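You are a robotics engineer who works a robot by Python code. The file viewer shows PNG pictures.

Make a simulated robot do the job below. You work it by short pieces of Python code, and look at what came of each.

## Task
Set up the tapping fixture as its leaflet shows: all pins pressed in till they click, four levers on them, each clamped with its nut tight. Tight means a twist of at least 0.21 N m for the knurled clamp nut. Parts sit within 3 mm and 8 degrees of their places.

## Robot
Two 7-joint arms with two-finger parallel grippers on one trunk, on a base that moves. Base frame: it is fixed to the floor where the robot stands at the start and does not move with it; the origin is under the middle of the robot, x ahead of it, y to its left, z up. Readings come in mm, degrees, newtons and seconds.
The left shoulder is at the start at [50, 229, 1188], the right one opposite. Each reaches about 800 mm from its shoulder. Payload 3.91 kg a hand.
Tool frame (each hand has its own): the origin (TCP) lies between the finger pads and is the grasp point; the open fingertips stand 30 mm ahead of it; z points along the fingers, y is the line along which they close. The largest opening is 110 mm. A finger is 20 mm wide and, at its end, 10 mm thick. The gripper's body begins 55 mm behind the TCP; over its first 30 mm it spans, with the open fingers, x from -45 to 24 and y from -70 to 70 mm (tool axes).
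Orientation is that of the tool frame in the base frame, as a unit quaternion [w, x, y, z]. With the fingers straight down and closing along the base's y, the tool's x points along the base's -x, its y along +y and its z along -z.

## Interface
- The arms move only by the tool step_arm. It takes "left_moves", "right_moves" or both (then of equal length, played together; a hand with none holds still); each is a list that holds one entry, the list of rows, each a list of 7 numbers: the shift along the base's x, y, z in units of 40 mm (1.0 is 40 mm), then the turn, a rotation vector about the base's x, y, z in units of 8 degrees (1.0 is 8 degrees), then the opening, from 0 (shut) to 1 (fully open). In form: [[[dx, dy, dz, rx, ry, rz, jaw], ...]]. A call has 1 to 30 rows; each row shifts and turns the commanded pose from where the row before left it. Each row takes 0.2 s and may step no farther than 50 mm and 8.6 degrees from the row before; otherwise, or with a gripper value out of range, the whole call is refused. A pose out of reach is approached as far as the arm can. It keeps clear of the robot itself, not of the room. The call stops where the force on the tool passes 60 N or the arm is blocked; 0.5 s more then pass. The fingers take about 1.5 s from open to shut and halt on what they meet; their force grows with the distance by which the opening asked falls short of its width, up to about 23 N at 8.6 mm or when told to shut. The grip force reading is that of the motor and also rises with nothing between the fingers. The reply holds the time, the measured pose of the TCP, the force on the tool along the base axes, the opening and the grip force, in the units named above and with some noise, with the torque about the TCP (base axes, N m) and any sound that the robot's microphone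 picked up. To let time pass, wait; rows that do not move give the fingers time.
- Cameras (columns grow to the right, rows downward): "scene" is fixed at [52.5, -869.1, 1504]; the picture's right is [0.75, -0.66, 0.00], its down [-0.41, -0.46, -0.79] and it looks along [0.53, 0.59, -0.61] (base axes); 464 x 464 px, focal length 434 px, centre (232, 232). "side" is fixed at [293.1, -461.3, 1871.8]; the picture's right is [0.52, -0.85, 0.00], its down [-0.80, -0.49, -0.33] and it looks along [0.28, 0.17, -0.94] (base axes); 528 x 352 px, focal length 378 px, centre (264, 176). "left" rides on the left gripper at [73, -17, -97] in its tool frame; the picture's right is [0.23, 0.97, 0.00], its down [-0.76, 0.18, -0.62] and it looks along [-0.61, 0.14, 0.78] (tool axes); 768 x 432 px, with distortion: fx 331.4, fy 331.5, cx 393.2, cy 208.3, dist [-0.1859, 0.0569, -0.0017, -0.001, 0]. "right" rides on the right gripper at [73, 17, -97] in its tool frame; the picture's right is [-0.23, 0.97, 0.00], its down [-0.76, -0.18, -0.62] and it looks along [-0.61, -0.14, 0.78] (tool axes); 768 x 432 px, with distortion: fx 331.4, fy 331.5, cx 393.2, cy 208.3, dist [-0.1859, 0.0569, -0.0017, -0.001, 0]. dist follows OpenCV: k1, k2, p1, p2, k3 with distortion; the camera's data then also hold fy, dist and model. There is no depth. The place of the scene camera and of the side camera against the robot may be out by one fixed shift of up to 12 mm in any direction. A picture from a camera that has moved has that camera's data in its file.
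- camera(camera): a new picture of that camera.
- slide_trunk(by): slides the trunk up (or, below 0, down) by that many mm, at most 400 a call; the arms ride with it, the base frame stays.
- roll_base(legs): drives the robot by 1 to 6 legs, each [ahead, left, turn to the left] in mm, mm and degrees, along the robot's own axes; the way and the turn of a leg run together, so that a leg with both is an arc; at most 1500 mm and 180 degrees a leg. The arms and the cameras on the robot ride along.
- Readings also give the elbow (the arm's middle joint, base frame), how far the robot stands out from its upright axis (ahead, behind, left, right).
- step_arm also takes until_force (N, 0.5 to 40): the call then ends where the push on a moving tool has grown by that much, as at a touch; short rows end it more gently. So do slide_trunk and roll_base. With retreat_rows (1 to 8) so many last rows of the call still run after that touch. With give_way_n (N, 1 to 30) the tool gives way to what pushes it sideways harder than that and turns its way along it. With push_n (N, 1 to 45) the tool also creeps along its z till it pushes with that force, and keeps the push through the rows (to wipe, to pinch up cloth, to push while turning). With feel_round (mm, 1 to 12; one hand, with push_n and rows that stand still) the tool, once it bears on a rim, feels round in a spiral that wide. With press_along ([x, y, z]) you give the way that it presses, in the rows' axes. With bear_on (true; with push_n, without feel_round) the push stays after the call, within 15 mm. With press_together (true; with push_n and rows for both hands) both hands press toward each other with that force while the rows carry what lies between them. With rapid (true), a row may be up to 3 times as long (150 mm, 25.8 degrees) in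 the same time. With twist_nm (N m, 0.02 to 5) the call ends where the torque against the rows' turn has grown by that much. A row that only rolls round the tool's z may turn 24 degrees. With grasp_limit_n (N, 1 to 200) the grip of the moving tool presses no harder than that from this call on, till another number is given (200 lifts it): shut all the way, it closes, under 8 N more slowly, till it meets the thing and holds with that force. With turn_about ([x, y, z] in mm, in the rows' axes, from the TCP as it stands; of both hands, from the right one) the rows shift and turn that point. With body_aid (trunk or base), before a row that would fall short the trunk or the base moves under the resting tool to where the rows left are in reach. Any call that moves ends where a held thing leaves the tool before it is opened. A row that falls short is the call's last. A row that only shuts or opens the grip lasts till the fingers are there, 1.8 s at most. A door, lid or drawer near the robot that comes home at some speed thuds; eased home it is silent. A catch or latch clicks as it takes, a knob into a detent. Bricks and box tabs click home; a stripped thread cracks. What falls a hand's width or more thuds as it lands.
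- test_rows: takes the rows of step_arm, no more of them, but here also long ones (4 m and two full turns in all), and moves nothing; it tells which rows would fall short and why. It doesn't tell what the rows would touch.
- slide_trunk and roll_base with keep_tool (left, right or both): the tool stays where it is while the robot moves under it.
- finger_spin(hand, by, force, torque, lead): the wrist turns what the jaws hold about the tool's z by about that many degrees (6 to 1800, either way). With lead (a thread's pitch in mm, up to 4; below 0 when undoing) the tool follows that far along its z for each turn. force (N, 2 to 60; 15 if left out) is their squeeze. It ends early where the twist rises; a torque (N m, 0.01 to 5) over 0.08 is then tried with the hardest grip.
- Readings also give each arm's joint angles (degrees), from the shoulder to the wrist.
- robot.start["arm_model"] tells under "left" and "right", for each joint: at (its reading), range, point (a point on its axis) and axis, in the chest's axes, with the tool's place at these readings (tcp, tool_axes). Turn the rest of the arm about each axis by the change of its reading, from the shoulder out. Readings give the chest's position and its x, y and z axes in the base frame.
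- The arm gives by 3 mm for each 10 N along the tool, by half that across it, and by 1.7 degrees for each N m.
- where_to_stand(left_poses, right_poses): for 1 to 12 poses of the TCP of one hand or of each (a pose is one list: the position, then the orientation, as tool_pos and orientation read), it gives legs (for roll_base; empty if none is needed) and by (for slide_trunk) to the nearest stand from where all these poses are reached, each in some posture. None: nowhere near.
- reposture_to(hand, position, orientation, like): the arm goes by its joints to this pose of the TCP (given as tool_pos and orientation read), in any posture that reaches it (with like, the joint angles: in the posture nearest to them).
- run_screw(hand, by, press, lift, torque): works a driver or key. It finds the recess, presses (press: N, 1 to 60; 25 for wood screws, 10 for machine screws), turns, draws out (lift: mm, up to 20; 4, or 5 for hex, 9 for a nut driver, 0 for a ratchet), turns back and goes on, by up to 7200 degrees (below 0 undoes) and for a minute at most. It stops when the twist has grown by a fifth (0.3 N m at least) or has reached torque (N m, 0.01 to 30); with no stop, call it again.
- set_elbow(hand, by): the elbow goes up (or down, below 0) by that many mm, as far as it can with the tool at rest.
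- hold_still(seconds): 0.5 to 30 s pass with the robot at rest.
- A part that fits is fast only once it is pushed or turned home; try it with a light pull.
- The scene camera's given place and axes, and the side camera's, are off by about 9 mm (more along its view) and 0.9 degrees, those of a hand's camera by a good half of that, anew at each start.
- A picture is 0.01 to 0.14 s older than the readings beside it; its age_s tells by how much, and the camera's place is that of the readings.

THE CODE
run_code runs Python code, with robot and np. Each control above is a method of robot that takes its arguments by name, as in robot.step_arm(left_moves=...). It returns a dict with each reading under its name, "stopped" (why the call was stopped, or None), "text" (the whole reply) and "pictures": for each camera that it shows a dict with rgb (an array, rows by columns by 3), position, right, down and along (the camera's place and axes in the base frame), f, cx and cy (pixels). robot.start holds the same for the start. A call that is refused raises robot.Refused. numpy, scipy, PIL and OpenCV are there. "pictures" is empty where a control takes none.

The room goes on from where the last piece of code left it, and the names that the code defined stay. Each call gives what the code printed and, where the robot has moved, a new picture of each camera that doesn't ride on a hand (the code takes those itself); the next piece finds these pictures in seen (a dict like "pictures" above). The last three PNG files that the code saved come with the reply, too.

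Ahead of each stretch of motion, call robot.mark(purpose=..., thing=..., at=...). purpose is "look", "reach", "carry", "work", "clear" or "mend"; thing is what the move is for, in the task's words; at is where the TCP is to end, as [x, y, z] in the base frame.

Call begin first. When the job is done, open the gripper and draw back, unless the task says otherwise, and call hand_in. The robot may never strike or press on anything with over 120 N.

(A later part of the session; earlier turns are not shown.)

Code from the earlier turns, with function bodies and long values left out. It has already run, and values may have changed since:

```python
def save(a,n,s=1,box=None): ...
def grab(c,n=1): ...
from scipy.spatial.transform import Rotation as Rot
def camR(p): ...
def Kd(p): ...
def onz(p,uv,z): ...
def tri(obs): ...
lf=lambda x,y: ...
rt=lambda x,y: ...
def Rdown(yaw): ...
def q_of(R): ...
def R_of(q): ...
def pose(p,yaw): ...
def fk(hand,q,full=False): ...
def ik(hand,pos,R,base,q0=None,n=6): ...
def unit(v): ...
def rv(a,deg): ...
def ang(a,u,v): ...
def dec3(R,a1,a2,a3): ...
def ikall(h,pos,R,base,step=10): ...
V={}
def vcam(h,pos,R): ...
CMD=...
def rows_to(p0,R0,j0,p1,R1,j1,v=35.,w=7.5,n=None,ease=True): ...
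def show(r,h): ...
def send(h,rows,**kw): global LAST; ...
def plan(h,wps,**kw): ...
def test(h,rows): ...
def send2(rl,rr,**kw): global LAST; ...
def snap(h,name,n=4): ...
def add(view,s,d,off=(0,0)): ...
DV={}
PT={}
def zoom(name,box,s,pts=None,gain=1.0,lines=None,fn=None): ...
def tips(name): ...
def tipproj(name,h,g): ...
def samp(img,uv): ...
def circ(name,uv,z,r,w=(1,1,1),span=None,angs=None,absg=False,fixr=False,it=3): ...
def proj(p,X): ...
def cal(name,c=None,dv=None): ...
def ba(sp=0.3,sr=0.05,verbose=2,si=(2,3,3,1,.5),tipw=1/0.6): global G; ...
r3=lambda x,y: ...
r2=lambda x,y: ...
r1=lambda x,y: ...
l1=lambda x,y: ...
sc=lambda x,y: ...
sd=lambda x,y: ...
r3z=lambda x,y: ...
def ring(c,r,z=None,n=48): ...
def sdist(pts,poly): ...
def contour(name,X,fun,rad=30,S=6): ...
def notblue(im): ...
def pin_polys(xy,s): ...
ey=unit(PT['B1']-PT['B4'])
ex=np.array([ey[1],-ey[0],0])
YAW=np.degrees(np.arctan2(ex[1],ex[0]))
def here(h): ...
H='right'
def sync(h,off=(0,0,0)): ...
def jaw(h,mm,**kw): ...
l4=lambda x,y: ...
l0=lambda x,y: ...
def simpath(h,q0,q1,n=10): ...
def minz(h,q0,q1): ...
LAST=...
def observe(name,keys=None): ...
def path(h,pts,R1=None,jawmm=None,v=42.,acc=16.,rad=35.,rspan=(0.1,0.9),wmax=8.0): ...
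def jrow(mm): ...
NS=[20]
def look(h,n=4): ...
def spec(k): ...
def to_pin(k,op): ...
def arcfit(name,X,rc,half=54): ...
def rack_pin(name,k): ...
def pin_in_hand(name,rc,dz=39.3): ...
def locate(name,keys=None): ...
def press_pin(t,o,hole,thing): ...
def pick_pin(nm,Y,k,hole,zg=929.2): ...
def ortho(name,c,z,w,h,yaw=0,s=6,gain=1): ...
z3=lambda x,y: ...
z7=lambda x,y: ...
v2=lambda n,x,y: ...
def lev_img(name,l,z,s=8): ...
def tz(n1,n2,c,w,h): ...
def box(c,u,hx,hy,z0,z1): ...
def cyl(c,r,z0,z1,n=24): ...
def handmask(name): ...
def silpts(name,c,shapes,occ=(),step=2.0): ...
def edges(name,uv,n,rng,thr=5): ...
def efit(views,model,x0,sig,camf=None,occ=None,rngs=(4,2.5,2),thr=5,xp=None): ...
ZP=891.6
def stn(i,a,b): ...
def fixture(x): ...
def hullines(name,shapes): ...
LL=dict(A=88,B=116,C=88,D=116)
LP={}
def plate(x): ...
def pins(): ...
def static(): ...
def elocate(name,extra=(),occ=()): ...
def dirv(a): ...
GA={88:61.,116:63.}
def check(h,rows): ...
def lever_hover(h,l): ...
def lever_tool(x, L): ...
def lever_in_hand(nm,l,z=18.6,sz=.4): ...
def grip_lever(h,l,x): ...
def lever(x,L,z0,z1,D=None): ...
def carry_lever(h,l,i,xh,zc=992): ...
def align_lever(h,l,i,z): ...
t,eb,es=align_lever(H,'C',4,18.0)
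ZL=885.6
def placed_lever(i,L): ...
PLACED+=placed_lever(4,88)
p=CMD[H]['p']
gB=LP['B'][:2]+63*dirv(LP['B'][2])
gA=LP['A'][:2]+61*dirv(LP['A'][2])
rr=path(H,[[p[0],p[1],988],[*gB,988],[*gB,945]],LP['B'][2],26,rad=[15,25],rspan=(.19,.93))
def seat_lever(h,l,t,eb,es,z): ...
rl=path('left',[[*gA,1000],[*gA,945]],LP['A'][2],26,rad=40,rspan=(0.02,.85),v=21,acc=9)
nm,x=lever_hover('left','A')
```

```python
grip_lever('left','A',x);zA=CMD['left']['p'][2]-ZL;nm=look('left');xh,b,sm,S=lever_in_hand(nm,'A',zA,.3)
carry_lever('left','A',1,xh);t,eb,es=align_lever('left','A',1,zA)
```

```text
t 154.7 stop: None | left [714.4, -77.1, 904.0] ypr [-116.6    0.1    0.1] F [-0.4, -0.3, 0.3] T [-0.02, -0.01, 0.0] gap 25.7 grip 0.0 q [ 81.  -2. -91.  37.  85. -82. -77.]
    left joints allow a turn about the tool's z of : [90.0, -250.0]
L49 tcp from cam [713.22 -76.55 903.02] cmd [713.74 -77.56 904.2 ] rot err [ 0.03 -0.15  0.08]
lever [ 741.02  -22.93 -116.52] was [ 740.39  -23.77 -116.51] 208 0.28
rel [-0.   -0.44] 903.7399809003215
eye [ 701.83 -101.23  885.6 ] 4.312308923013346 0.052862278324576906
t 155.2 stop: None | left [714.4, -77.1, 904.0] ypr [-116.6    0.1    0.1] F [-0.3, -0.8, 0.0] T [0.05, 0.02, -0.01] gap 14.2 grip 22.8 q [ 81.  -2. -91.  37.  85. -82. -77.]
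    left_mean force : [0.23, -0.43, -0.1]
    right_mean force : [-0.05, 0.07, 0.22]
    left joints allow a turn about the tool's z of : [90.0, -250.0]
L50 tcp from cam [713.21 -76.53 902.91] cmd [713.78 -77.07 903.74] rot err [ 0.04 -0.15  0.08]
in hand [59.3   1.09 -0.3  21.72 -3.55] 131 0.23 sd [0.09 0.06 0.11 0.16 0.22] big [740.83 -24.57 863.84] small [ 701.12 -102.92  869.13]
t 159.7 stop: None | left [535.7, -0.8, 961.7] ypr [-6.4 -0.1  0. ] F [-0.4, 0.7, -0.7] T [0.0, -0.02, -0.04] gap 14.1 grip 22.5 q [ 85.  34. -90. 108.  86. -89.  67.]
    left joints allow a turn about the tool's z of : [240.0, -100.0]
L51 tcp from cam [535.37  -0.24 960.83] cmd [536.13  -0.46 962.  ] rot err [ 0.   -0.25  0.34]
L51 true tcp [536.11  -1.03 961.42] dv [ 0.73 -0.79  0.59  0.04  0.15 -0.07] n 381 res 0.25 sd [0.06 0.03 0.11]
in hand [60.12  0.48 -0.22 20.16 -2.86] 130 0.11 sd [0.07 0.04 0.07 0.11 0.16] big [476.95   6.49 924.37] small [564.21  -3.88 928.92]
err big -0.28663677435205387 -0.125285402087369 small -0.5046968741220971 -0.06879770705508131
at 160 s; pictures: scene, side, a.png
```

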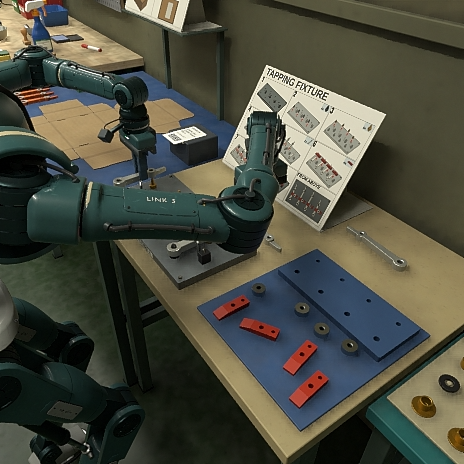

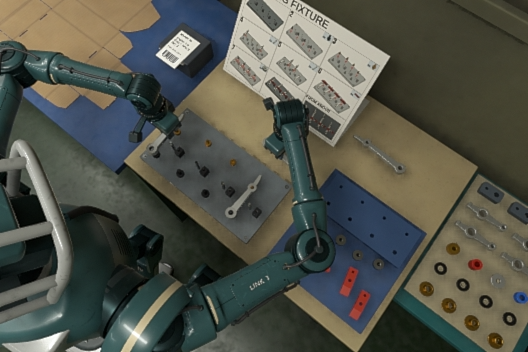

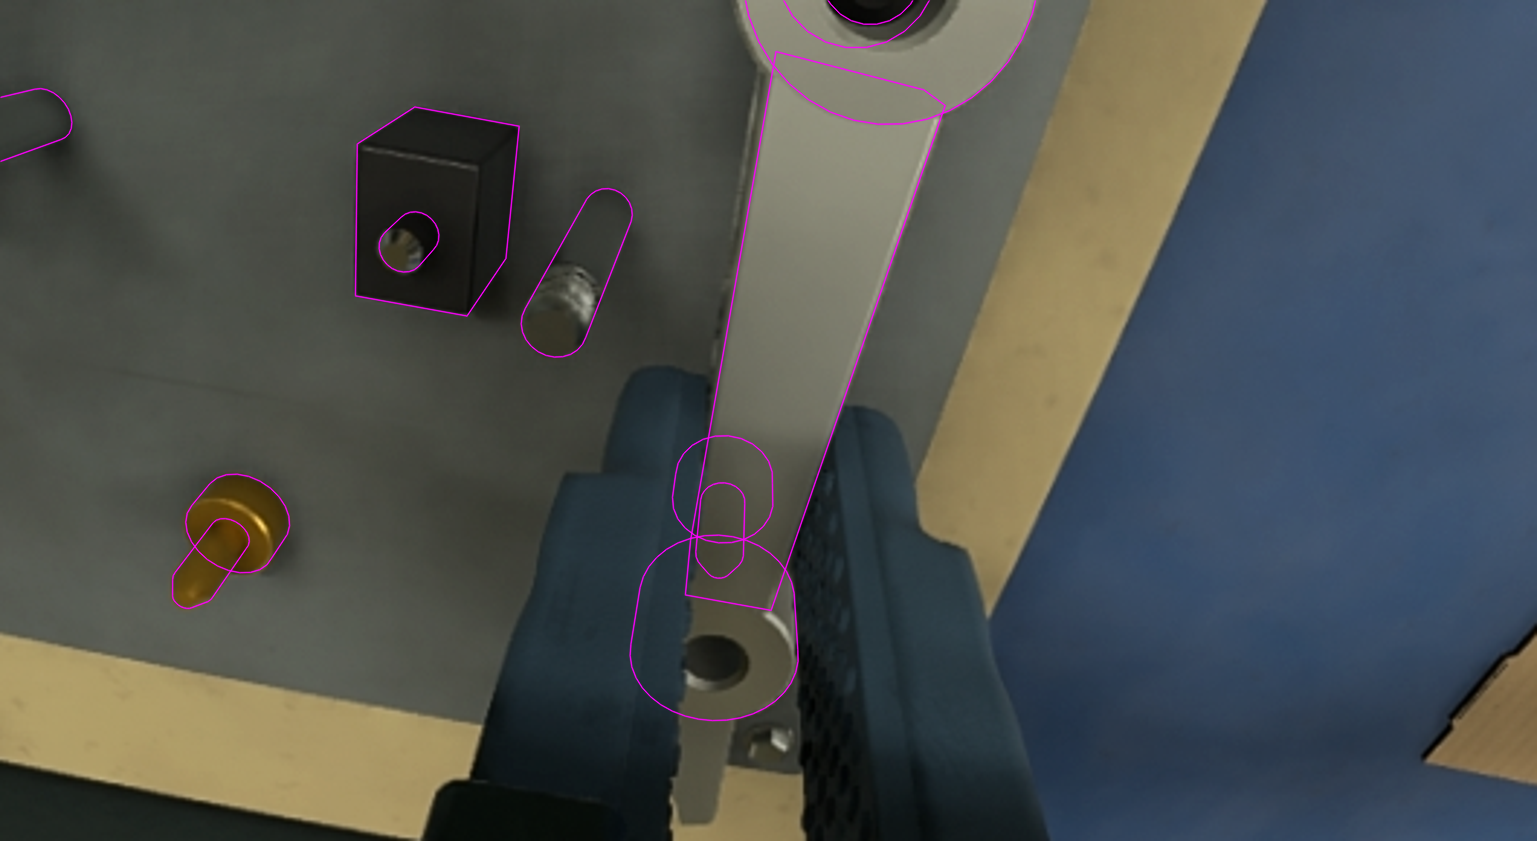

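```python
def eyes(nm,l,z):
    p=V[nm];t=p['tcp']+DV.get(nm,np.zeros(6))[:3];c=cal(nm);Rt=p['Rt'];L=LL[l];yaw=np.degrees(np.arctan2(-Rt[1,0],-Rt[0,0]));sg=1 if p['hand']=='left' else -1
    Xb=t+Rt@[GA[L]-.5,0,z];Xs=t+Rt@[GA[L]-L-.5,0,z+.8]
    _,B,rb,eb_=circ(nm,proj(c,Xb)[0],Xb[2],14.7,absg=True,span=2,angs=yaw+np.r_[np.arange(42,75,2),-np.arange(42,75,2)],fixr=True)
    _,B2,rb2,eb2=circ(nm,proj(c,Xb)[0],Xb[2],7.3,absg=True,span=1.2,angs=yaw+np.arange(-40,41,3),fixr=True)
    _,S_,rs,es_=circ(nm,proj(c,Xs)[0],Xs[2],4.4,span=2,angs=yaw+sg*np.arange(-20,200,8))
    print(nm,'big',(B-t)@Rt,eb_.round(2),'bore',(B2-t)@Rt,eb2.round(2),'small',(S_-t)@Rt,rs.round(2),es_.round(2),'len',np.linalg.norm((B-S_)[:2]).round(2));return B,S_
eyes('R45','C',18);B_,S_=eyes('R47','C',18);print(B_-PT['B4'],S_-PT['S4'])
eyes('L50','A',zA);B_,S_=eyes('L51','A',zA);print(B_-PT['B1'],S_-PT['S1'])
```

```text
R45 big [59.67 -0.02 18.  ] 0.02 bore [60.37 -1.15 18.  ] 0.07 small [-28.41   0.52  18.8 ] 4.41 0.05 len 88.08
R47 big [59.49 -0.04 18.  ] 0.04 bore [60.1   0.61 18.  ] 0.09 small [-28.97   0.97  18.79] 5.05 0.19 len 88.46
[ 0.3   0.21 25.17] [ 0.73  0.42 24.21]
L50 big [60.32 -0.17 18.14] 0.06 bore [61.6  -0.07 18.14] 0.08 small [-27.84   0.02  18.94] 4.36 0.05 len 88.16
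L51 big [60.73 -0.27 18.14] 0.05 bore [61.73 -0.12 18.13] 0.14 small [-28.04   1.07  18.94] 4.45 0.18 len 88.78
[-1.43 -1.03 51.41] [-0.55  0.73 51.09]
at 160 s; pictures: none, as the robot has not moved
```

```python
dz=seat_lever('left','A',t,np.array([-1.0,-.7,0]),np.array([-.7,.1,0]),zA)
```

```text
t 162.6 stop: stopped in row 11 (left hand): the force on the tool changed by as much as was asked; the commanded pose now lies on the row's line, as far along as the tool got | left [537.7, -1.4, 935.1] ypr [-7.1 -0.1 -0.1] F [-0.7, -0.9, 1.2] T [-0.04, 0.0, 0.03] gap 14.1 grip 23.0 q [ 82.  34. -91. 107.  82. -86.  66.]
    left joints allow a turn about the tool's z of : [230.0, -110.0]
    stopped in row 11 (left hand) : the force on the tool changed by as much as was asked; the commanded pose now lies on the row's line, as far along as the tool got
L52 tcp from cam [536.68   0.27 933.42] cmd [536.9   -0.89 928.74] rot err [ 0.05 -0.09  0.29]
L52 true tcp [537.2   -0.83 934.24] dv [ 0.52 -1.1   0.82 -0.08  0.19  0.05] n 315 res 0.2 sd [0.04 0.03 0.09]
in hand [59.99  0.6   0.39 19.94 -0.97] 139 0.29 sd [0.11 0.04 0.12 0.2  0.3 ] big [477.74   6.69 899.46] small [565.15  -3.47 900.79]
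seat z wanted 934.7399809003215 is 934.2434563526186
at 163 s; pictures: scene, side, a.png
```

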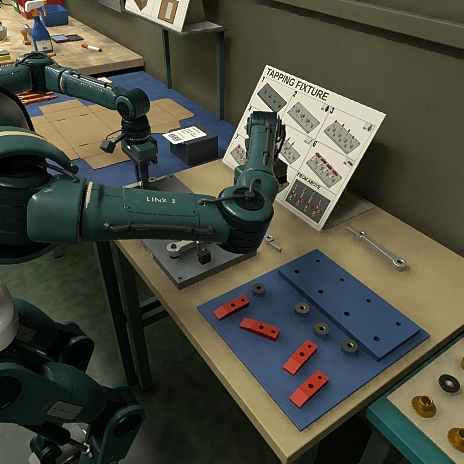

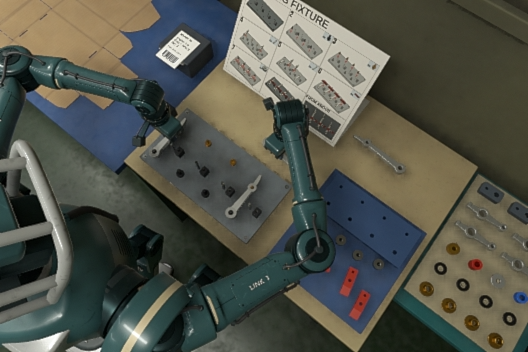

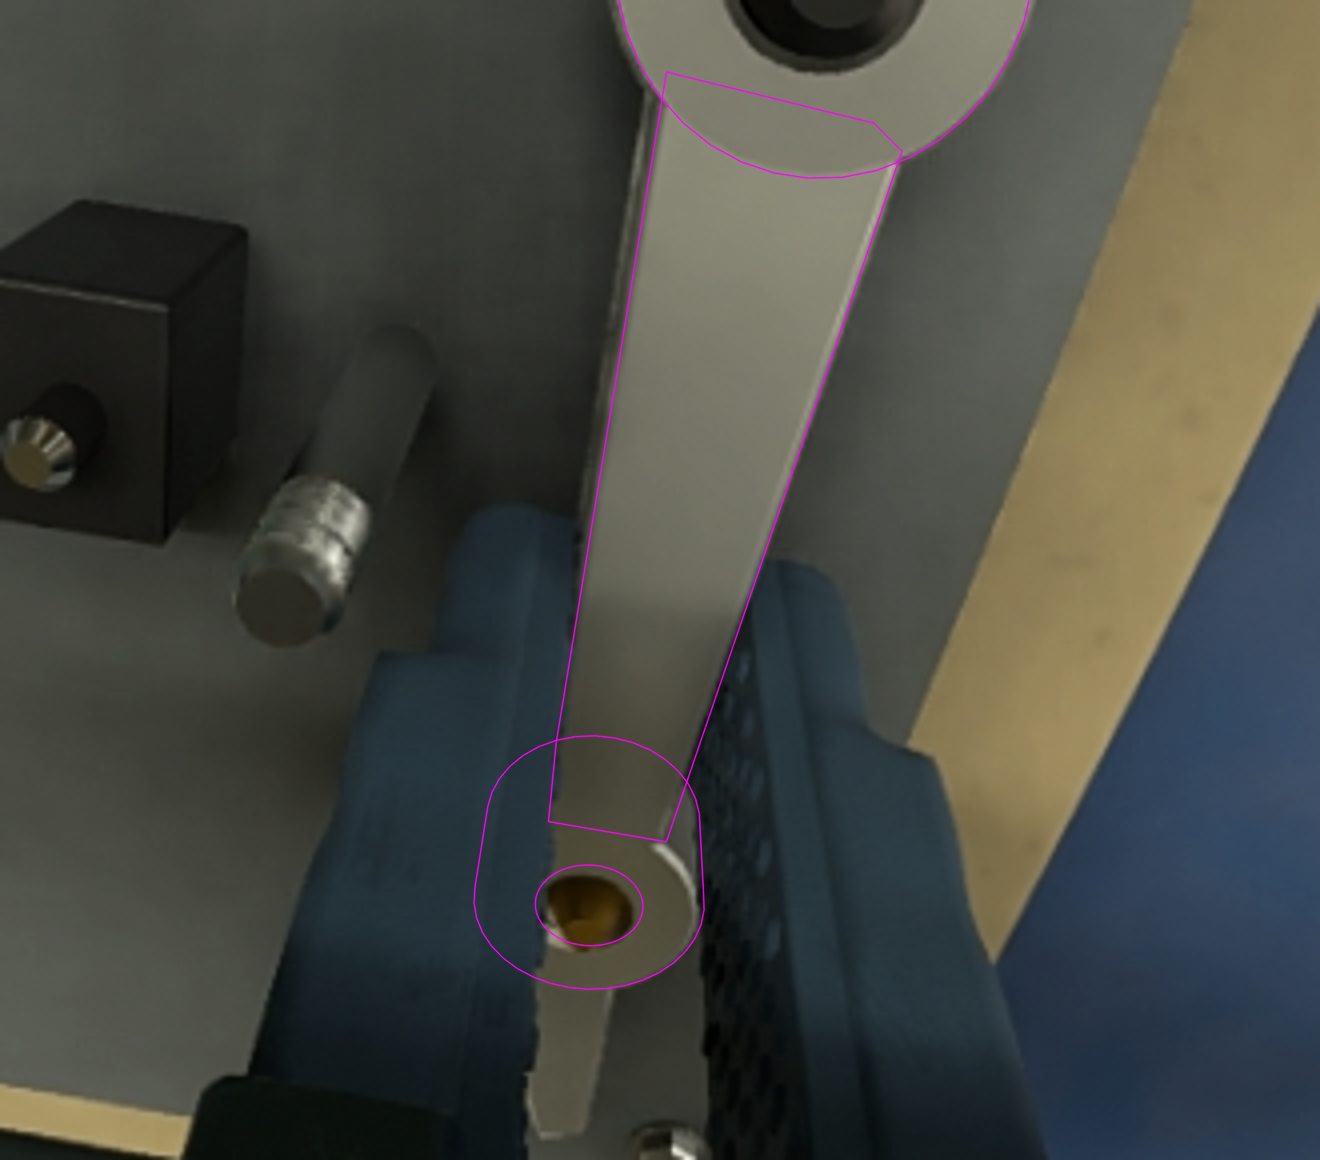

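```python
PLACED+=placed_lever(1,88)
robot.mark(purpose='clear',thing='short lever',at=[440,220,1070])
jaw('left',19.5);p=CMD['left']['p']
Rl=Rot.from_euler('z',-75,degrees=True)*Rot.from_euler('y',-18,degrees=True)*Rdown(0)
rl=path('left',[[p[0],p[1],1000],[440,220,1070]],Rl,110,rad=25,rspan=(.15,1))
for r_ in rl[:4]: r_[6]=19.5/110
send('left',check('left',rl))
robot.mark(purpose='reach',thing='long lever',at=[*gB,904])
nm,x=lever_hover(H,'B')
```

```text
t 163.2 stop: None | left [537.7, -1.4, 935.1] ypr [-7.1 -0.1  0. ] F [-0.2, -0.5, 0.4] T [-0.02, -0.01, 0.0] gap 18.9 grip 0.1 q [ 82.  34. -91. 107.  82. -86.  66.]
    left_mean force : [-0.07, 0.22, 0.13]
    right_mean force : [-0.27, -0.08, 0.18]
    left joints allow a turn about the tool's z of : [230.0, -110.0]
t 166.3 stop: None | left [439.3, 220.5, 1070.8] ypr [-74.8 -18.   -0.1] F [0.5, 0.3, 0.3] T [-0.02, 0.04, 0.05] gap 109.5 grip 0.1 q [ 86.  92. -73. 127. 110. -86. -38.]
    left joints allow a turn about the tool's z of : [130.0, -210.0]
R53 tcp from cam [ 662.52 -298.7   945.33] cmd [ 663.35 -298.42  945.  ] rot err [0.12 0.3  0.08]
lever [ 677.57 -236.   -102.97] was [ 677.61 -237.05 -103.08] 200 0.16
at 166 s; pictures: scene, side, a.png
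```

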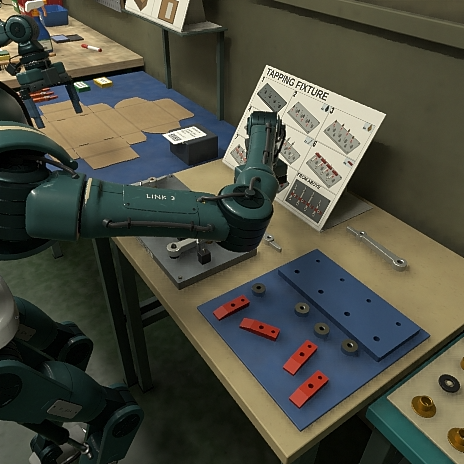

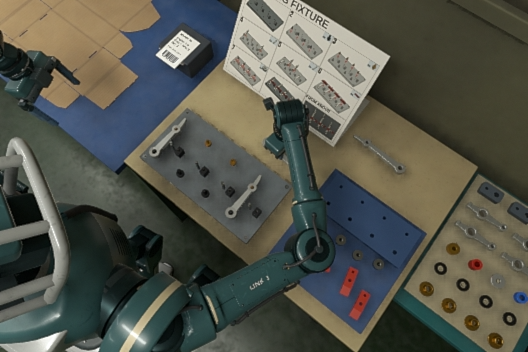

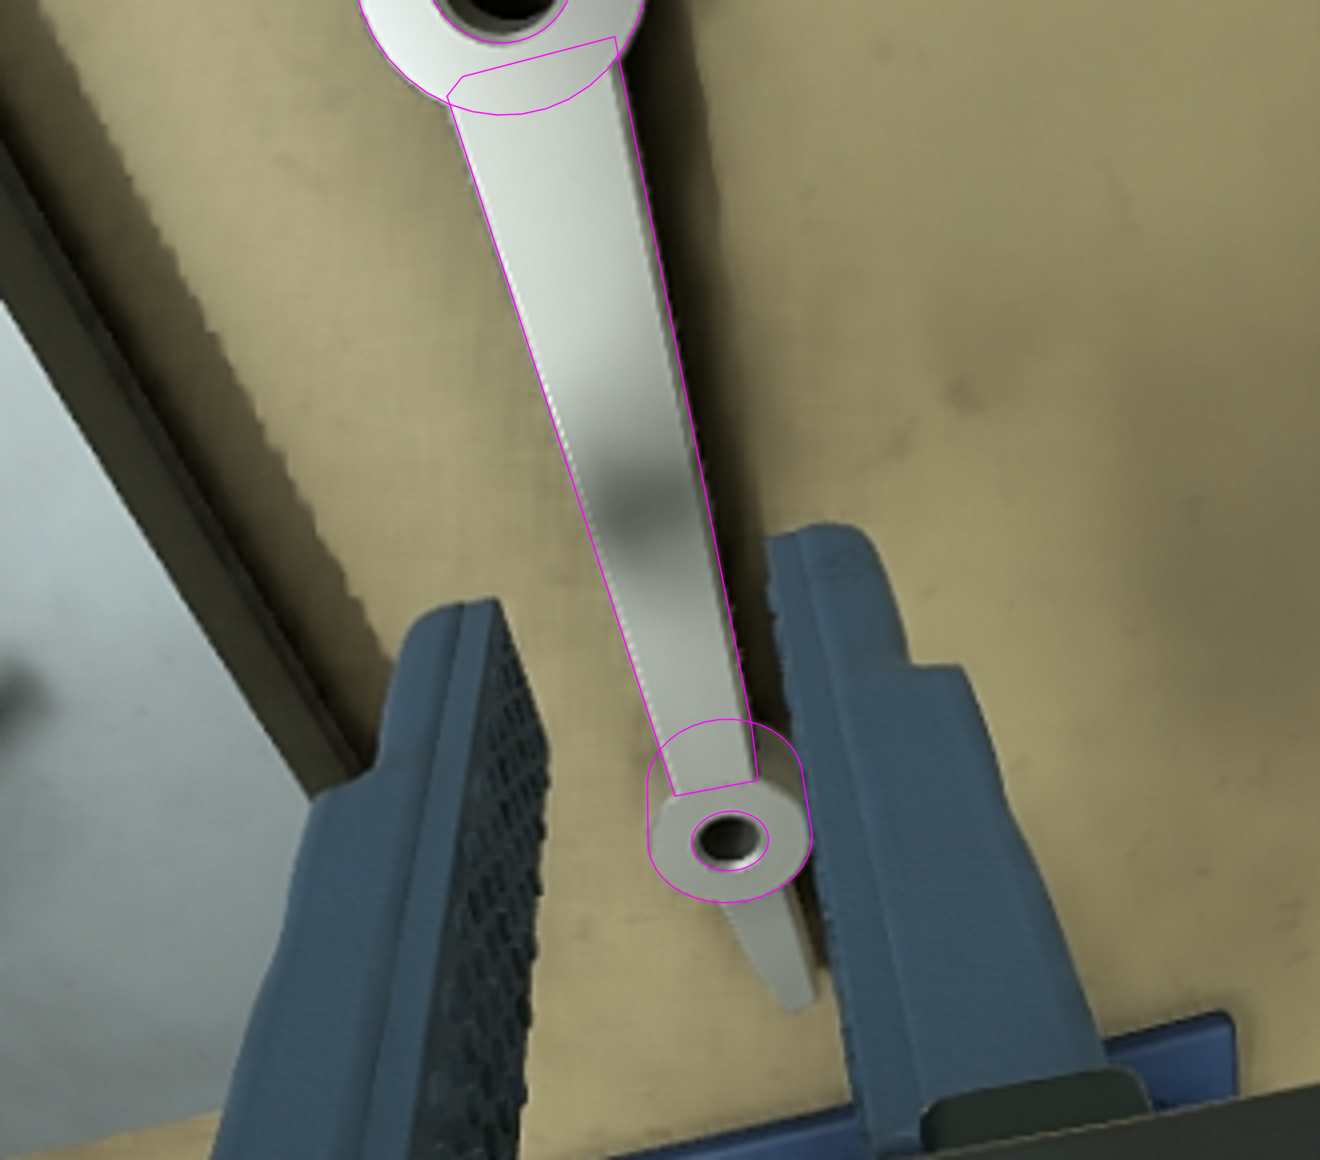

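```python
grip_lever(H,'B',x);zB=CMD[H]['p'][2]-ZL;nm=look(H);xh,b,sm,S=lever_in_hand(nm,'B',zB,.3);eyes(nm,'B',zB)
carry_lever(H,'B',2,xh);t,eb,es=align_lever(H,'B',2,zB)
B_,S_=eyes('R%d'%NS[0],'B',zB);print(B_-PT['B2'],S_-PT['S2'])
```

```text
t 168.4 stop: None | right [664.4, -297.6, 904.2] ypr [-103.1   -0.1   -0.2] F [-0.2, -0.5, 0.8] T [0.02, 0.01, 0.05] gap 25.9 grip 0.0 q [ 70.  32. -74.  75.  72. -90. 144.]
    right joints allow a turn about the tool's z of : [30.0, -310.0]
R54 tcp from cam [ 662.58 -297.85  904.18] cmd [ 663.44 -297.4   904.2 ] rot err [ 0.01  0.32 -0.11]
lever [ 678.43 -236.1  -103.18] was [ 677.61 -237.05 -103.08] 272 0.29
rel [0.6  0.18] 904.193273289504
eye [ 652.18 -348.23  885.6 ] 4.312492697595305 0.07252814880849723
t 169.0 stop: None | right [664.5, -297.6, 904.4] ypr [-103.1   -0.1   -0.2] F [0.6, 0.4, 0.1] T [-0.02, 0.02, 0.0] gap 15.2 grip 23.3 q [ 70.  32. -74.  75.  72. -90. 144.]
    left_mean force : [0.13, 0.45, -0.07]
    right_mean force : [0.05, -0.23, -0.14]
    right joints allow a turn about the tool's z of : [30.0, -310.0]
R55 tcp from cam [ 662.6  -297.83  904.36] cmd [ 663.47 -297.62  904.19] rot err [ 0.02  0.31 -0.1 ]
in hand [63.03  0.34  0.09 19.22 -0.1 ] 180 0.15 sd [0.06 0.02 0.03 0.11 0.08] big [ 676.92 -236.49  870.98] small [ 650.86 -349.53  871.28]
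R55 big [63.21  0.28 18.59] 0.03 bore [63.61 -1.06 18.6 ] 0.13 small [-52.89  -1.17  19.4 ] 3.92 0.18 len 116.11
t 173.0 stop: None | right [529.1, -91.2, 962.2] ypr [-7.  -0.1 -0.2] F [1.1, 0.4, -1.4] T [0.02, -0.01, -0.01] gap 15.1 grip 22.7 q [ 76.  13. -81.  96.  77. -98.  88.]
    right joints allow a turn about the tool's z of : [90.0, -260.0]
R56 tcp from cam [528.39 -92.53 963.24] cmd [528.84 -92.4  962.  ] rot err [-0.34  0.01 -0.34]
R56 true tcp [528.73 -91.91 962.24] dv [ 0.34  0.62 -1.    0.   -0.02  0.03] n 609 res 0.22 sd [0.03 0.03 0.04]
in hand [63.08  0.47  0.14 18.95 -0.  ] 175 0.34 sd [0.09 0.04 0.04 0.16 0.09] big [466.19 -83.94 929.23] small [581.32 -98.07 929.33]
err big -0.18389946692253312 0.9572605984493646 small -0.2982424704704708 0.3846612828713484
R56 big [63.11  0.25 18.59] 0.05 bore [64.1   0.13 18.59] 0.13 small [-52.49   0.22  19.39] 4.2 0.06 len 115.59
[-0.11  1.   51.97] [-0.74  0.14 51.25]
at 173 s; pictures: scene, side, a.png
```

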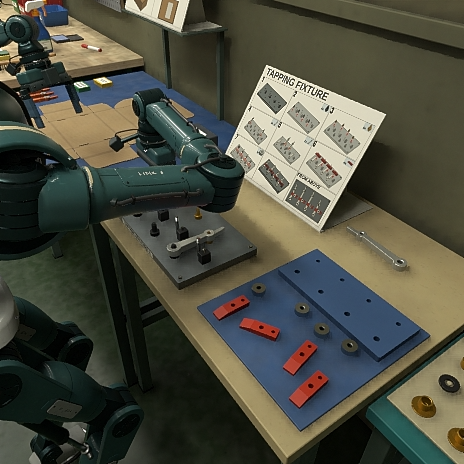

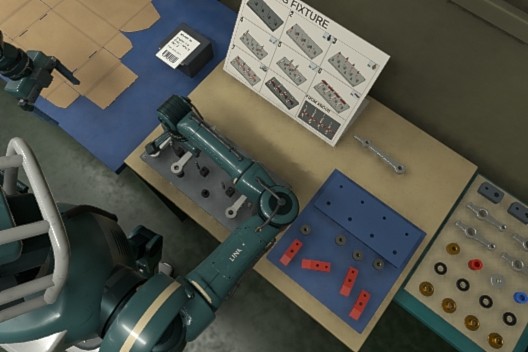

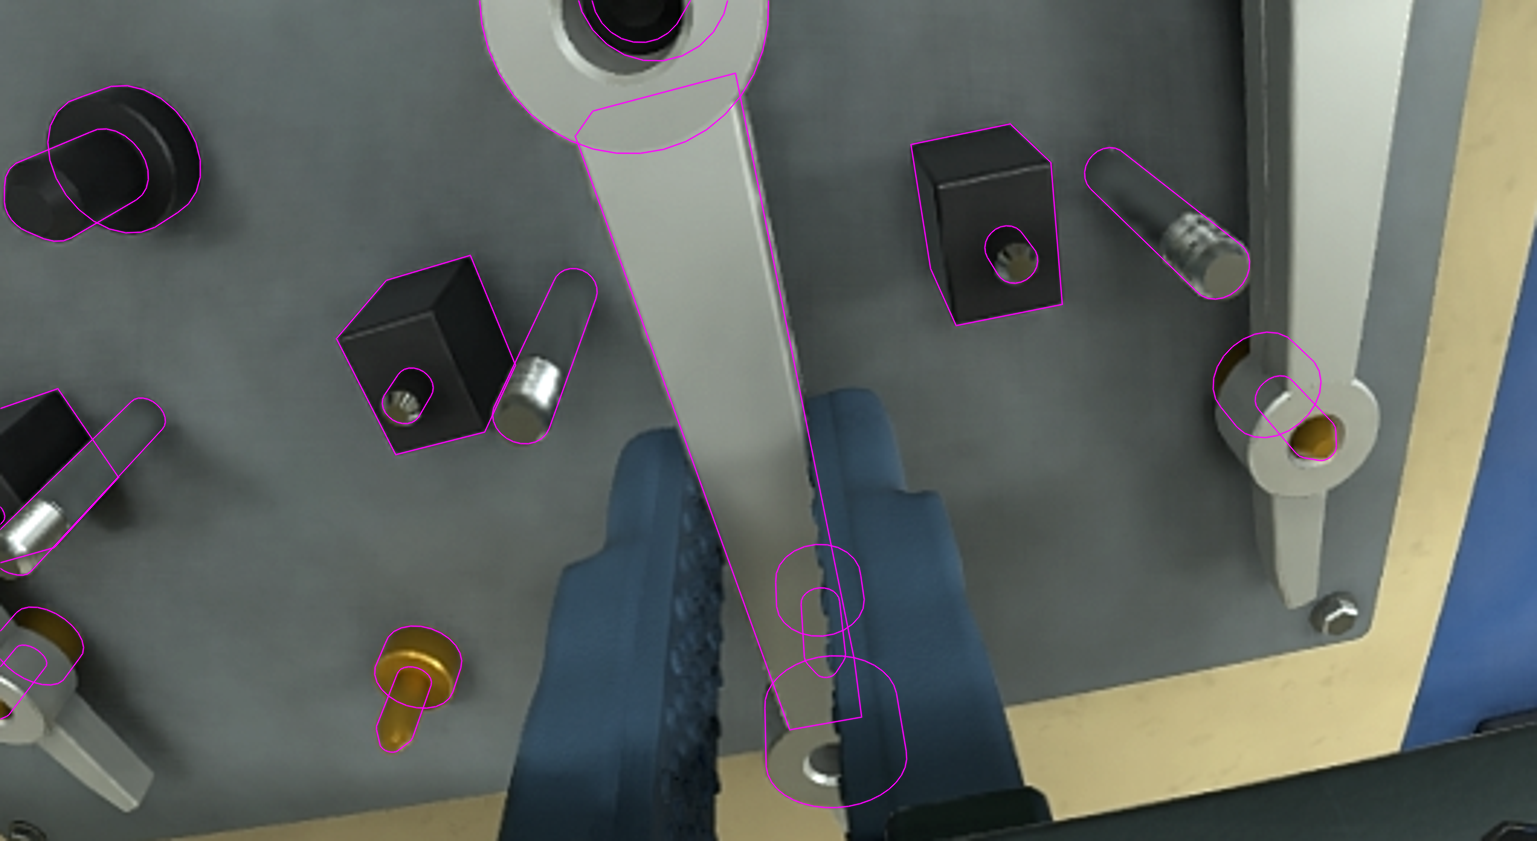

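```python
dz=seat_lever(H,'B',t,eb,es,zB)
nl=look('left');zoom(nl,(0,0,768,330),2,fn='b.png',gain=1.4,lines=[np.array([[x_,-105,z] for z in np.linspace(500,1000,20)]) for x_ in (115+130,115+190)]+[np.array([[x_,-105,850] for x_ in np.linspace(240,395,20)])]);
```

```text
t 175.8 stop: stopped in row 11 (right hand): the force on the tool changed by as much as was asked; the commanded pose now lies on the row's line, as far along as the tool got | right [529.5, -91.8, 936.4] ypr [-6.7  0.1 -0.3] F [-0.2, -0.6, 1.0] T [0.02, 0.04, 0.0] gap 15.1 grip 22.4 q [ 75.  13. -84.  95.  75. -94.  87.]
    right joints allow a turn about the tool's z of : [90.0, -260.0]
    stopped in row 11 (right hand) : the force on the tool changed by as much as was asked; the commanded pose now lies on the row's line, as far along as the tool got
R57 tcp from cam [529.04 -92.56 937.07] cmd [528.9  -92.58 929.19] rot err [-0.39  0.09 -0.01]
R57 true tcp [529.03 -92.42 935.62] dv [-0.01  0.15 -1.44  0.11 -0.1  -0.09] n 635 res 0.24 sd [0.02 0.02 0.03]
in hand [63.01  0.19 -0.17 19.15  0.07] 161 0.23 sd [0.09 0.04 0.03 0.17 0.09] big [466.48 -84.93 902.48] small [581.66 -98.69 902.44]
seat z wanted 935.193273289504 is 935.6230661653253
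L58 tcp from cam [ 438.13  219.66 1070.24] cmd [ 440.  220. 1070.] rot err [-0.14  0.12  0.2 ]
at 176 s; pictures: scene, side, a.png, b.png
```

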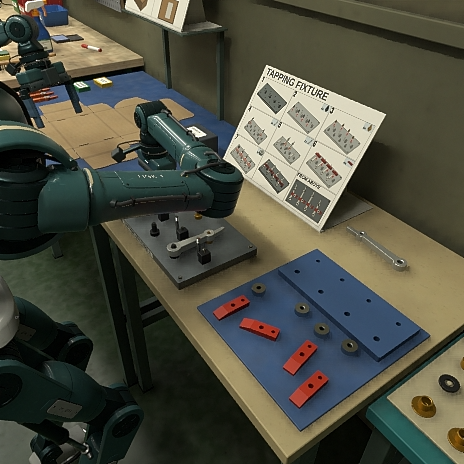

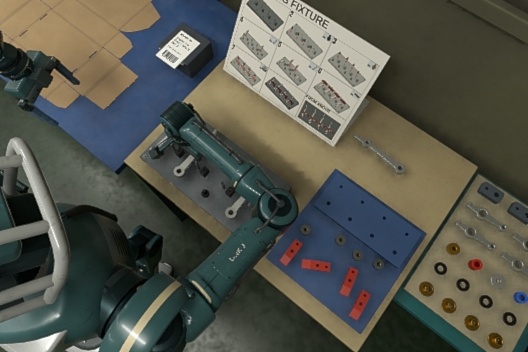

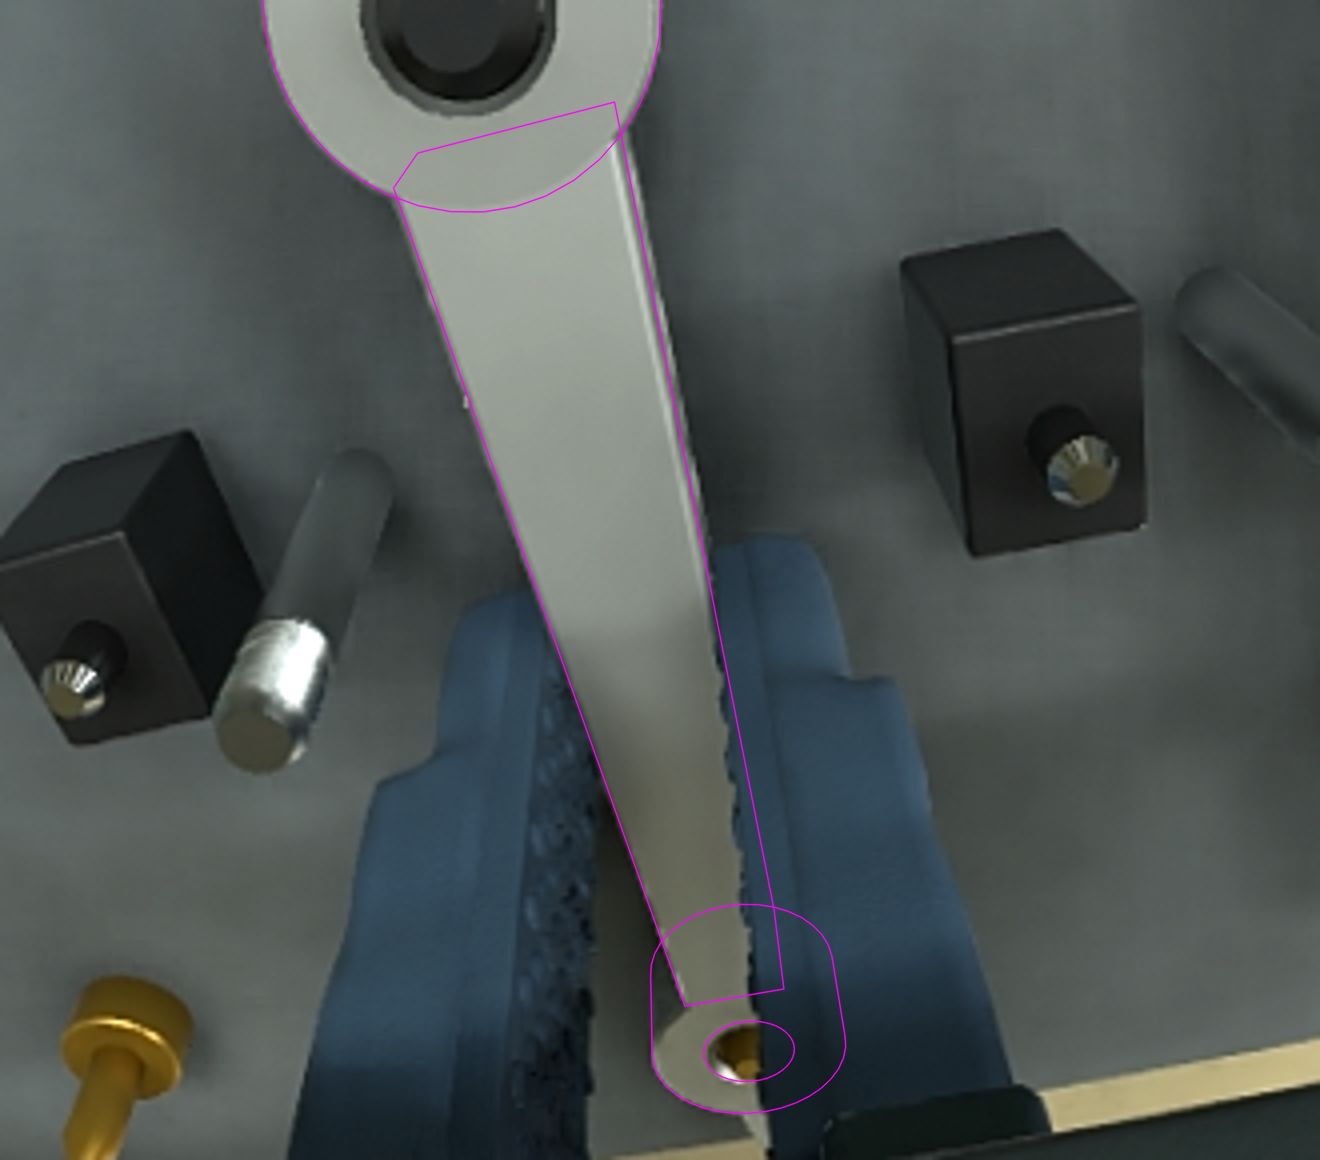

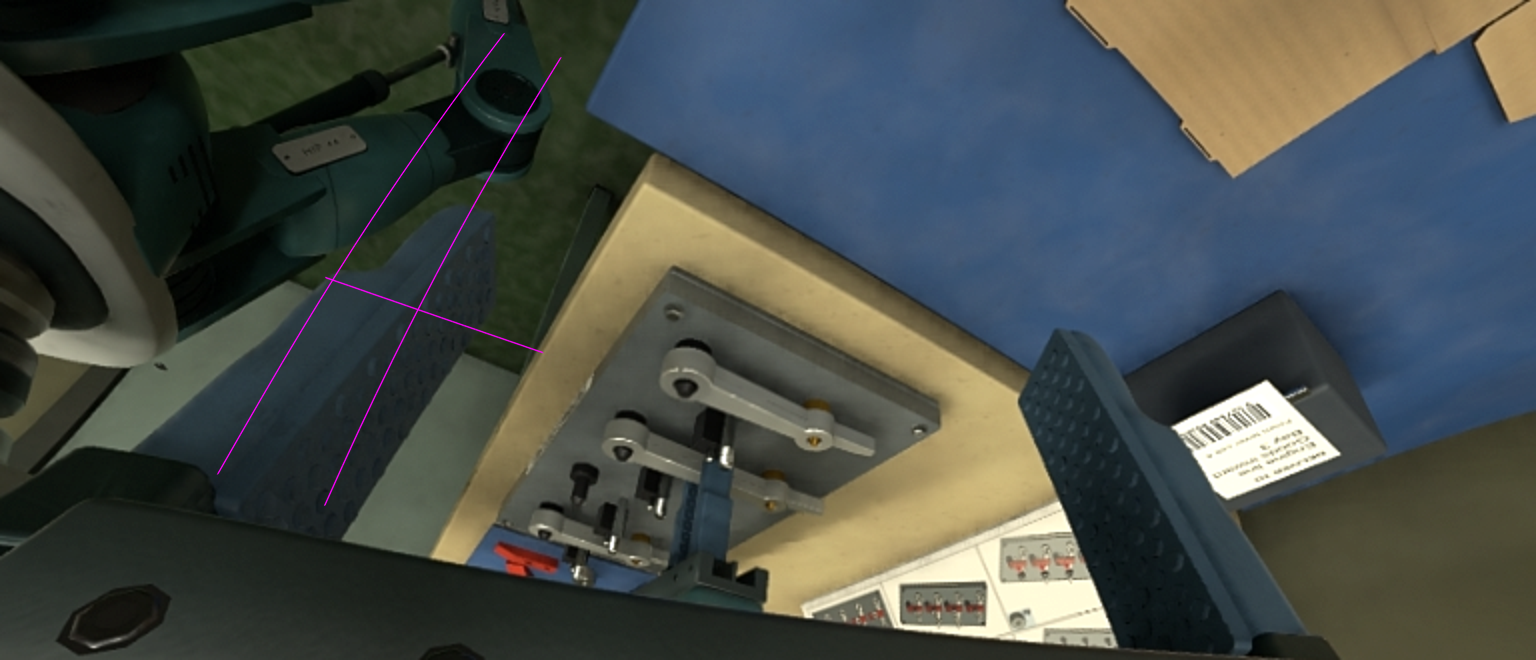

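```python
PLACED+=placed_lever(2,116)
print('far table corner',onz(*sd(1472,668),870))
robot.mark(purpose='clear',thing='long lever',at=[*CMD[H]['p'][:2],990])
jaw(H,20.5);p=CMD[H]['p'];gD=LP['D'][:2]+63*dirv(LP['D'][2]);step=np.array([85.,-95])
robot.mark(purpose='reach',thing='long lever',at=[*gD,904])
rr=path(H,[[p[0],p[1],995],[*(gD-step),975]],LP['D'][2],26,rad=20,rspan=(.12,1))
for r_ in rr[:3]: r_[6]=20.5/110
send(H,check(H,rr))
def roll(step):
    global LAST
    r=robot.roll_base(legs=[[float(step[0]),float(step[1]),0.]]);LAST=r;show(r,H);print(r['robot x, y, heading'],r['chest position'],r['chest axes'])
    for h in CMD:
        old=CMD[h]['p']+np.r_[step,0];R0=CMD[h]['R'];sync(h);print(h,CMD[h]['p']-old,(CMD[h]['R']*R0.inv()).as_rotvec(degrees=True))
        CMD[h]['p'][2]=(CMD[h]['p'][2]+old[2])/2;CMD[h]['R']=Rot.from_rotvec([0,0,(CMD[h]['R']*R0.inv()).as_rotvec()[2]])*R0
roll(step);nm,x=lever_hover(H,'D')
```

```text
far table corner [ 935.95 -785.36  870.  ]
t 176.4 stop: None | right [529.4, -91.8, 936.3] ypr [-6.7  0.1 -0.3] F [1.1, 0.0, 0.7] T [0.02, -0.01, 0.03] gap 20.0 grip 0.1 q [ 75.  13. -84.  95.  75. -94.  87.]
    left_mean force : [0.34, 0.18, -0.1]
    right_mean force : [-0.18, -0.19, 0.23]
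    right joints allow a turn about the tool's z of : [90.0, -260.0]
t 179.7 stop: None | right [733.0, -437.4, 976.1] ypr [79.7 -0.2 -0.1] F [-0.3, 0.3, 0.1] T [-0.01, -0.01, 0.03] gap 25.8 grip 0.0 q [ 83.  33. -78.  46.  80. -92. -67.]
    right joints allow a turn about the tool's z of : [240.0, -100.0]
t 181.4 stop: None | right [819.4, -531.1, 974.0] ypr [79.6 -0.2 -0.1] F [-0.4, 0.2, 0.9] T [-0.01, -0.01, 0.03] gap 25.8 grip 0.0 q [ 83.  33. -78.  46.  80. -92. -67.]
[203.4, -198.2, 0.1] [200.6, -198.7, 1187.4] [[1.0, 0.0012, -0.0003], [-0.0012, 1.0, 0.0003], [0.0003, -0.0003, 1.0]]
left [-0.61  1.64  0.48] [-0.11  0.11  0.27]
right [ 0.85  2.16 -0.85] [ 0.12 -0.18  0.05]
R59 tcp from cam [ 817.76 -532.38  974.31] cmd [ 818.58 -531.74  974.58] rot err [ 0.09 -0.19 -0.06]
lever [ 806.98 -594.84   79.67] was [ 806.25 -595.85   79.5 ] 178 0.37
at 181 s; pictures: scene, side, a.png
```

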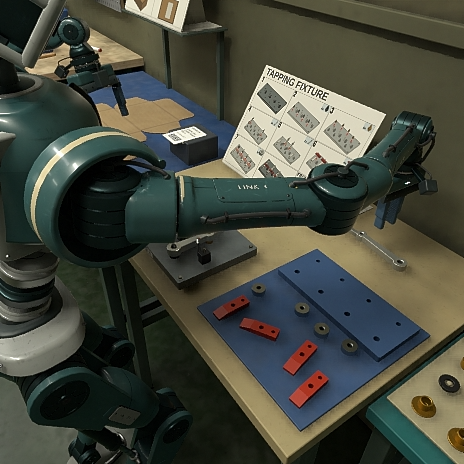

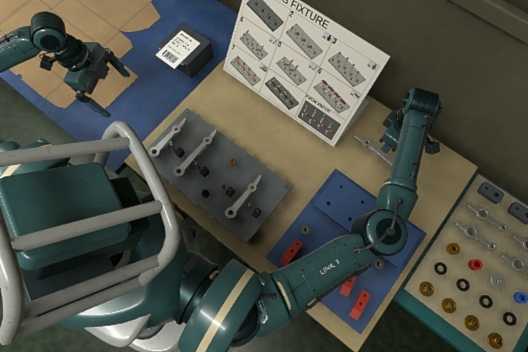

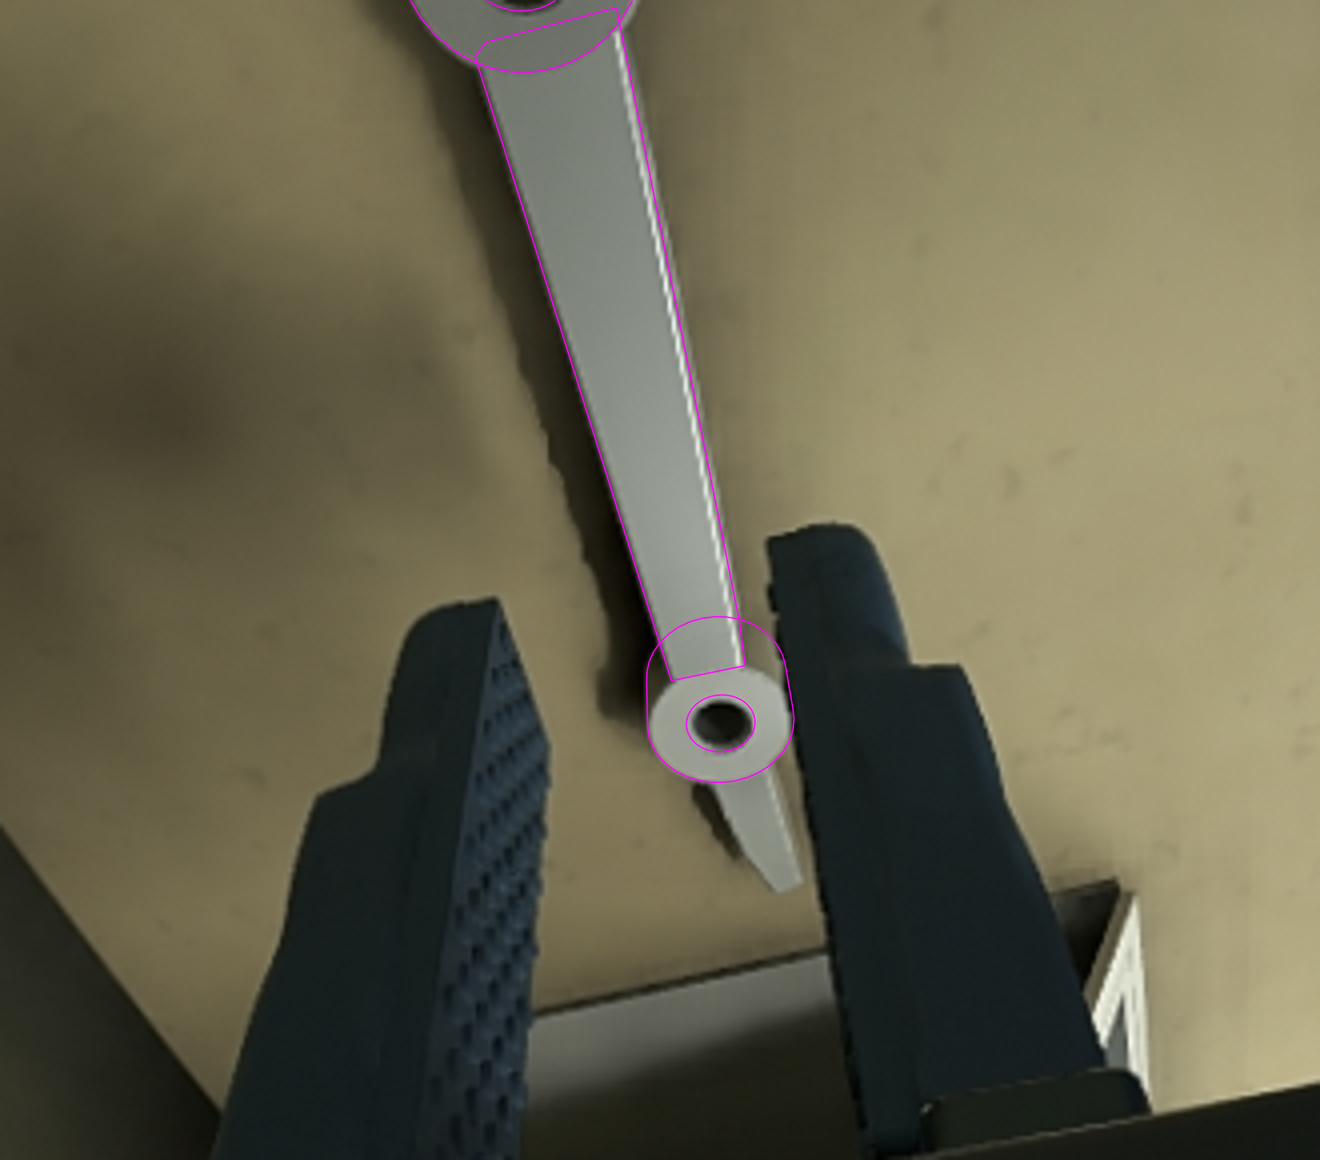

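```python
g=x[:2]+63*dirv(x[2]);send(H,check(H,path(H,[[*g,928]],x[2],acc=10)));nm,x=lever_hover(H,'D')
assert np.linalg.norm(x[:2]-LP['D'][:2])<3
grip_lever(H,'D',x);zD=CMD[H]['p'][2]-ZL;nm=look(H);xh,b,sm,S=lever_in_hand(nm,'D',zD,.3);eyes(nm,'D',zD)
p=CMD[H]['p'];g=stn(3,xh[0],0)[:2]
robot.mark(purpose='carry',thing='long lever',at=[*g,935])
send(H,check(H,path(H,[[p[0],p[1],985],[690,-490,992],[*g,992],[*g,962]],YAW,0,rad=[45,60,15],rspan=(.15,.95),v=38,acc=12)))
t,eb,es=align_lever(H,'D',3,zD)
B_,S_=eyes('R%d'%NS[0],'D',zD);print(B_-PT['B3'],S_-PT['S3'])
```

```text
t 182.8 stop: None | right [818.5, -533.6, 928.5] ypr [79.6 -0.1 -0.1] F [0.4, -0.2, 0.6] T [-0.01, 0.04, 0.0] gap 25.8 grip 0.0 q [ 78.  32. -78.  44.  79. -87. -68.]
    right joints allow a turn about the tool's z of : [240.0, -100.0]
R60 tcp from cam [ 819.18 -534.02  929.04] cmd [ 818.28 -532.86  928.  ] rot err [-0.07 -0.24 -0.13]
lever [ 806.58 -595.02   79.5 ] was [ 806.25 -595.85   79.5 ] 239 0.39
t 184.3 stop: None | right [818.0, -533.2, 904.3] ypr [79.6 -0.2 -0.1] F [-0.1, 0.3, -0.8] T [0.03, 0.03, 0.03] gap 25.8 grip 0.1 q [ 76.  31. -78.  42.  78. -84. -69.]
    right joints allow a turn about the tool's z of : [240.0, -100.0]
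R61 tcp from cam [ 816.77 -533.93  904.34] cmd [ 818.06 -533.08  904.2 ] rot err [ 0.03 -0.2   0.07]
lever [ 806.69 -594.77   79.58] was [ 806.25 -595.85   79.5 ] 200 0.22
rel [0.47 0.59] 904.2804125192822
eye [ 827.44 -481.5   885.6 ] 4.399929462186587 0.18007753135300142
t 185.1 stop: None | right [818.1, -533.2, 904.3] ypr [79.6 -0.2 -0.1] F [0.3, -0.2, 0.5] T [0.0, 0.0, 0.01] gap 15.0 grip 22.8 q [ 76.  31. -78.  42.  78. -84. -69.]
    left_mean force : [-0.25, 0.24, -0.09]
    right_mean force : [0.43, 0.31, -0.12]
    right joints allow a turn about the tool's z of : [240.0, -100.0]
R62 tcp from cam [ 816.77 -533.92  904.35] cmd [ 817.61 -533.4   904.28] rot err [ 0.04 -0.2   0.08]
in hand [61.94  0.1  -0.32 19.55  0.14] 173 0.44 sd [0.09 0.04 0.03 0.17 0.09] big [ 805.26 -594.76  870.87] small [ 826.87 -480.79  870.73]
R62 big [62.03  0.59 18.68] 0.03 bore [63.16  0.97 18.68] 0.06 small [-53.44   0.11  19.48] 4.36 0.04 len 115.46
t 189.4 stop: None | right [516.8, -181.7, 961.5] ypr [-6.7 -0.2  0. ] F [0.0, 1.5, -1.0] T [-0.02, 0.01, 0.0] gap 15.0 grip 22.8 q [ 77.  13. -85. 114.  79. -97. 107.]
    right joints allow a turn about the tool's z of : [70.0, -280.0]
R63 tcp from cam [ 516.8  -182.93  961.87] cmd [ 516.87 -183.61  962.  ] rot err [-0.18 -0.15  0.17]
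R63 true tcp [ 517.07 -182.98  961.75] dv [ 0.27 -0.05 -0.12  0.04 -0.15 -0.  ] n 473 res 0.18 sd [0.05 0.03 0.03]
in hand [63.5   0.94 -0.26 16.13  1.56] 175 0.41 sd [0.13 0.04 0.04 0.22 0.13] big [ 454.12 -174.49  932.85] small [ 569.25 -188.43  930.34]
err big -1.4429502876491254 1.6040218537581745 small -1.5560511595309119 1.446438642613474
R63 big [61.9   0.58 18.68] 0.03 bore [63.19  0.53 18.68] 0.05 small [-53.71   0.16  19.48] 4.4 0.04 len 115.61
[ 0.34  0.95 51.3 ] [-0.14  0.96 50.83]
at 189 s; pictures: scene, side, a.png
```

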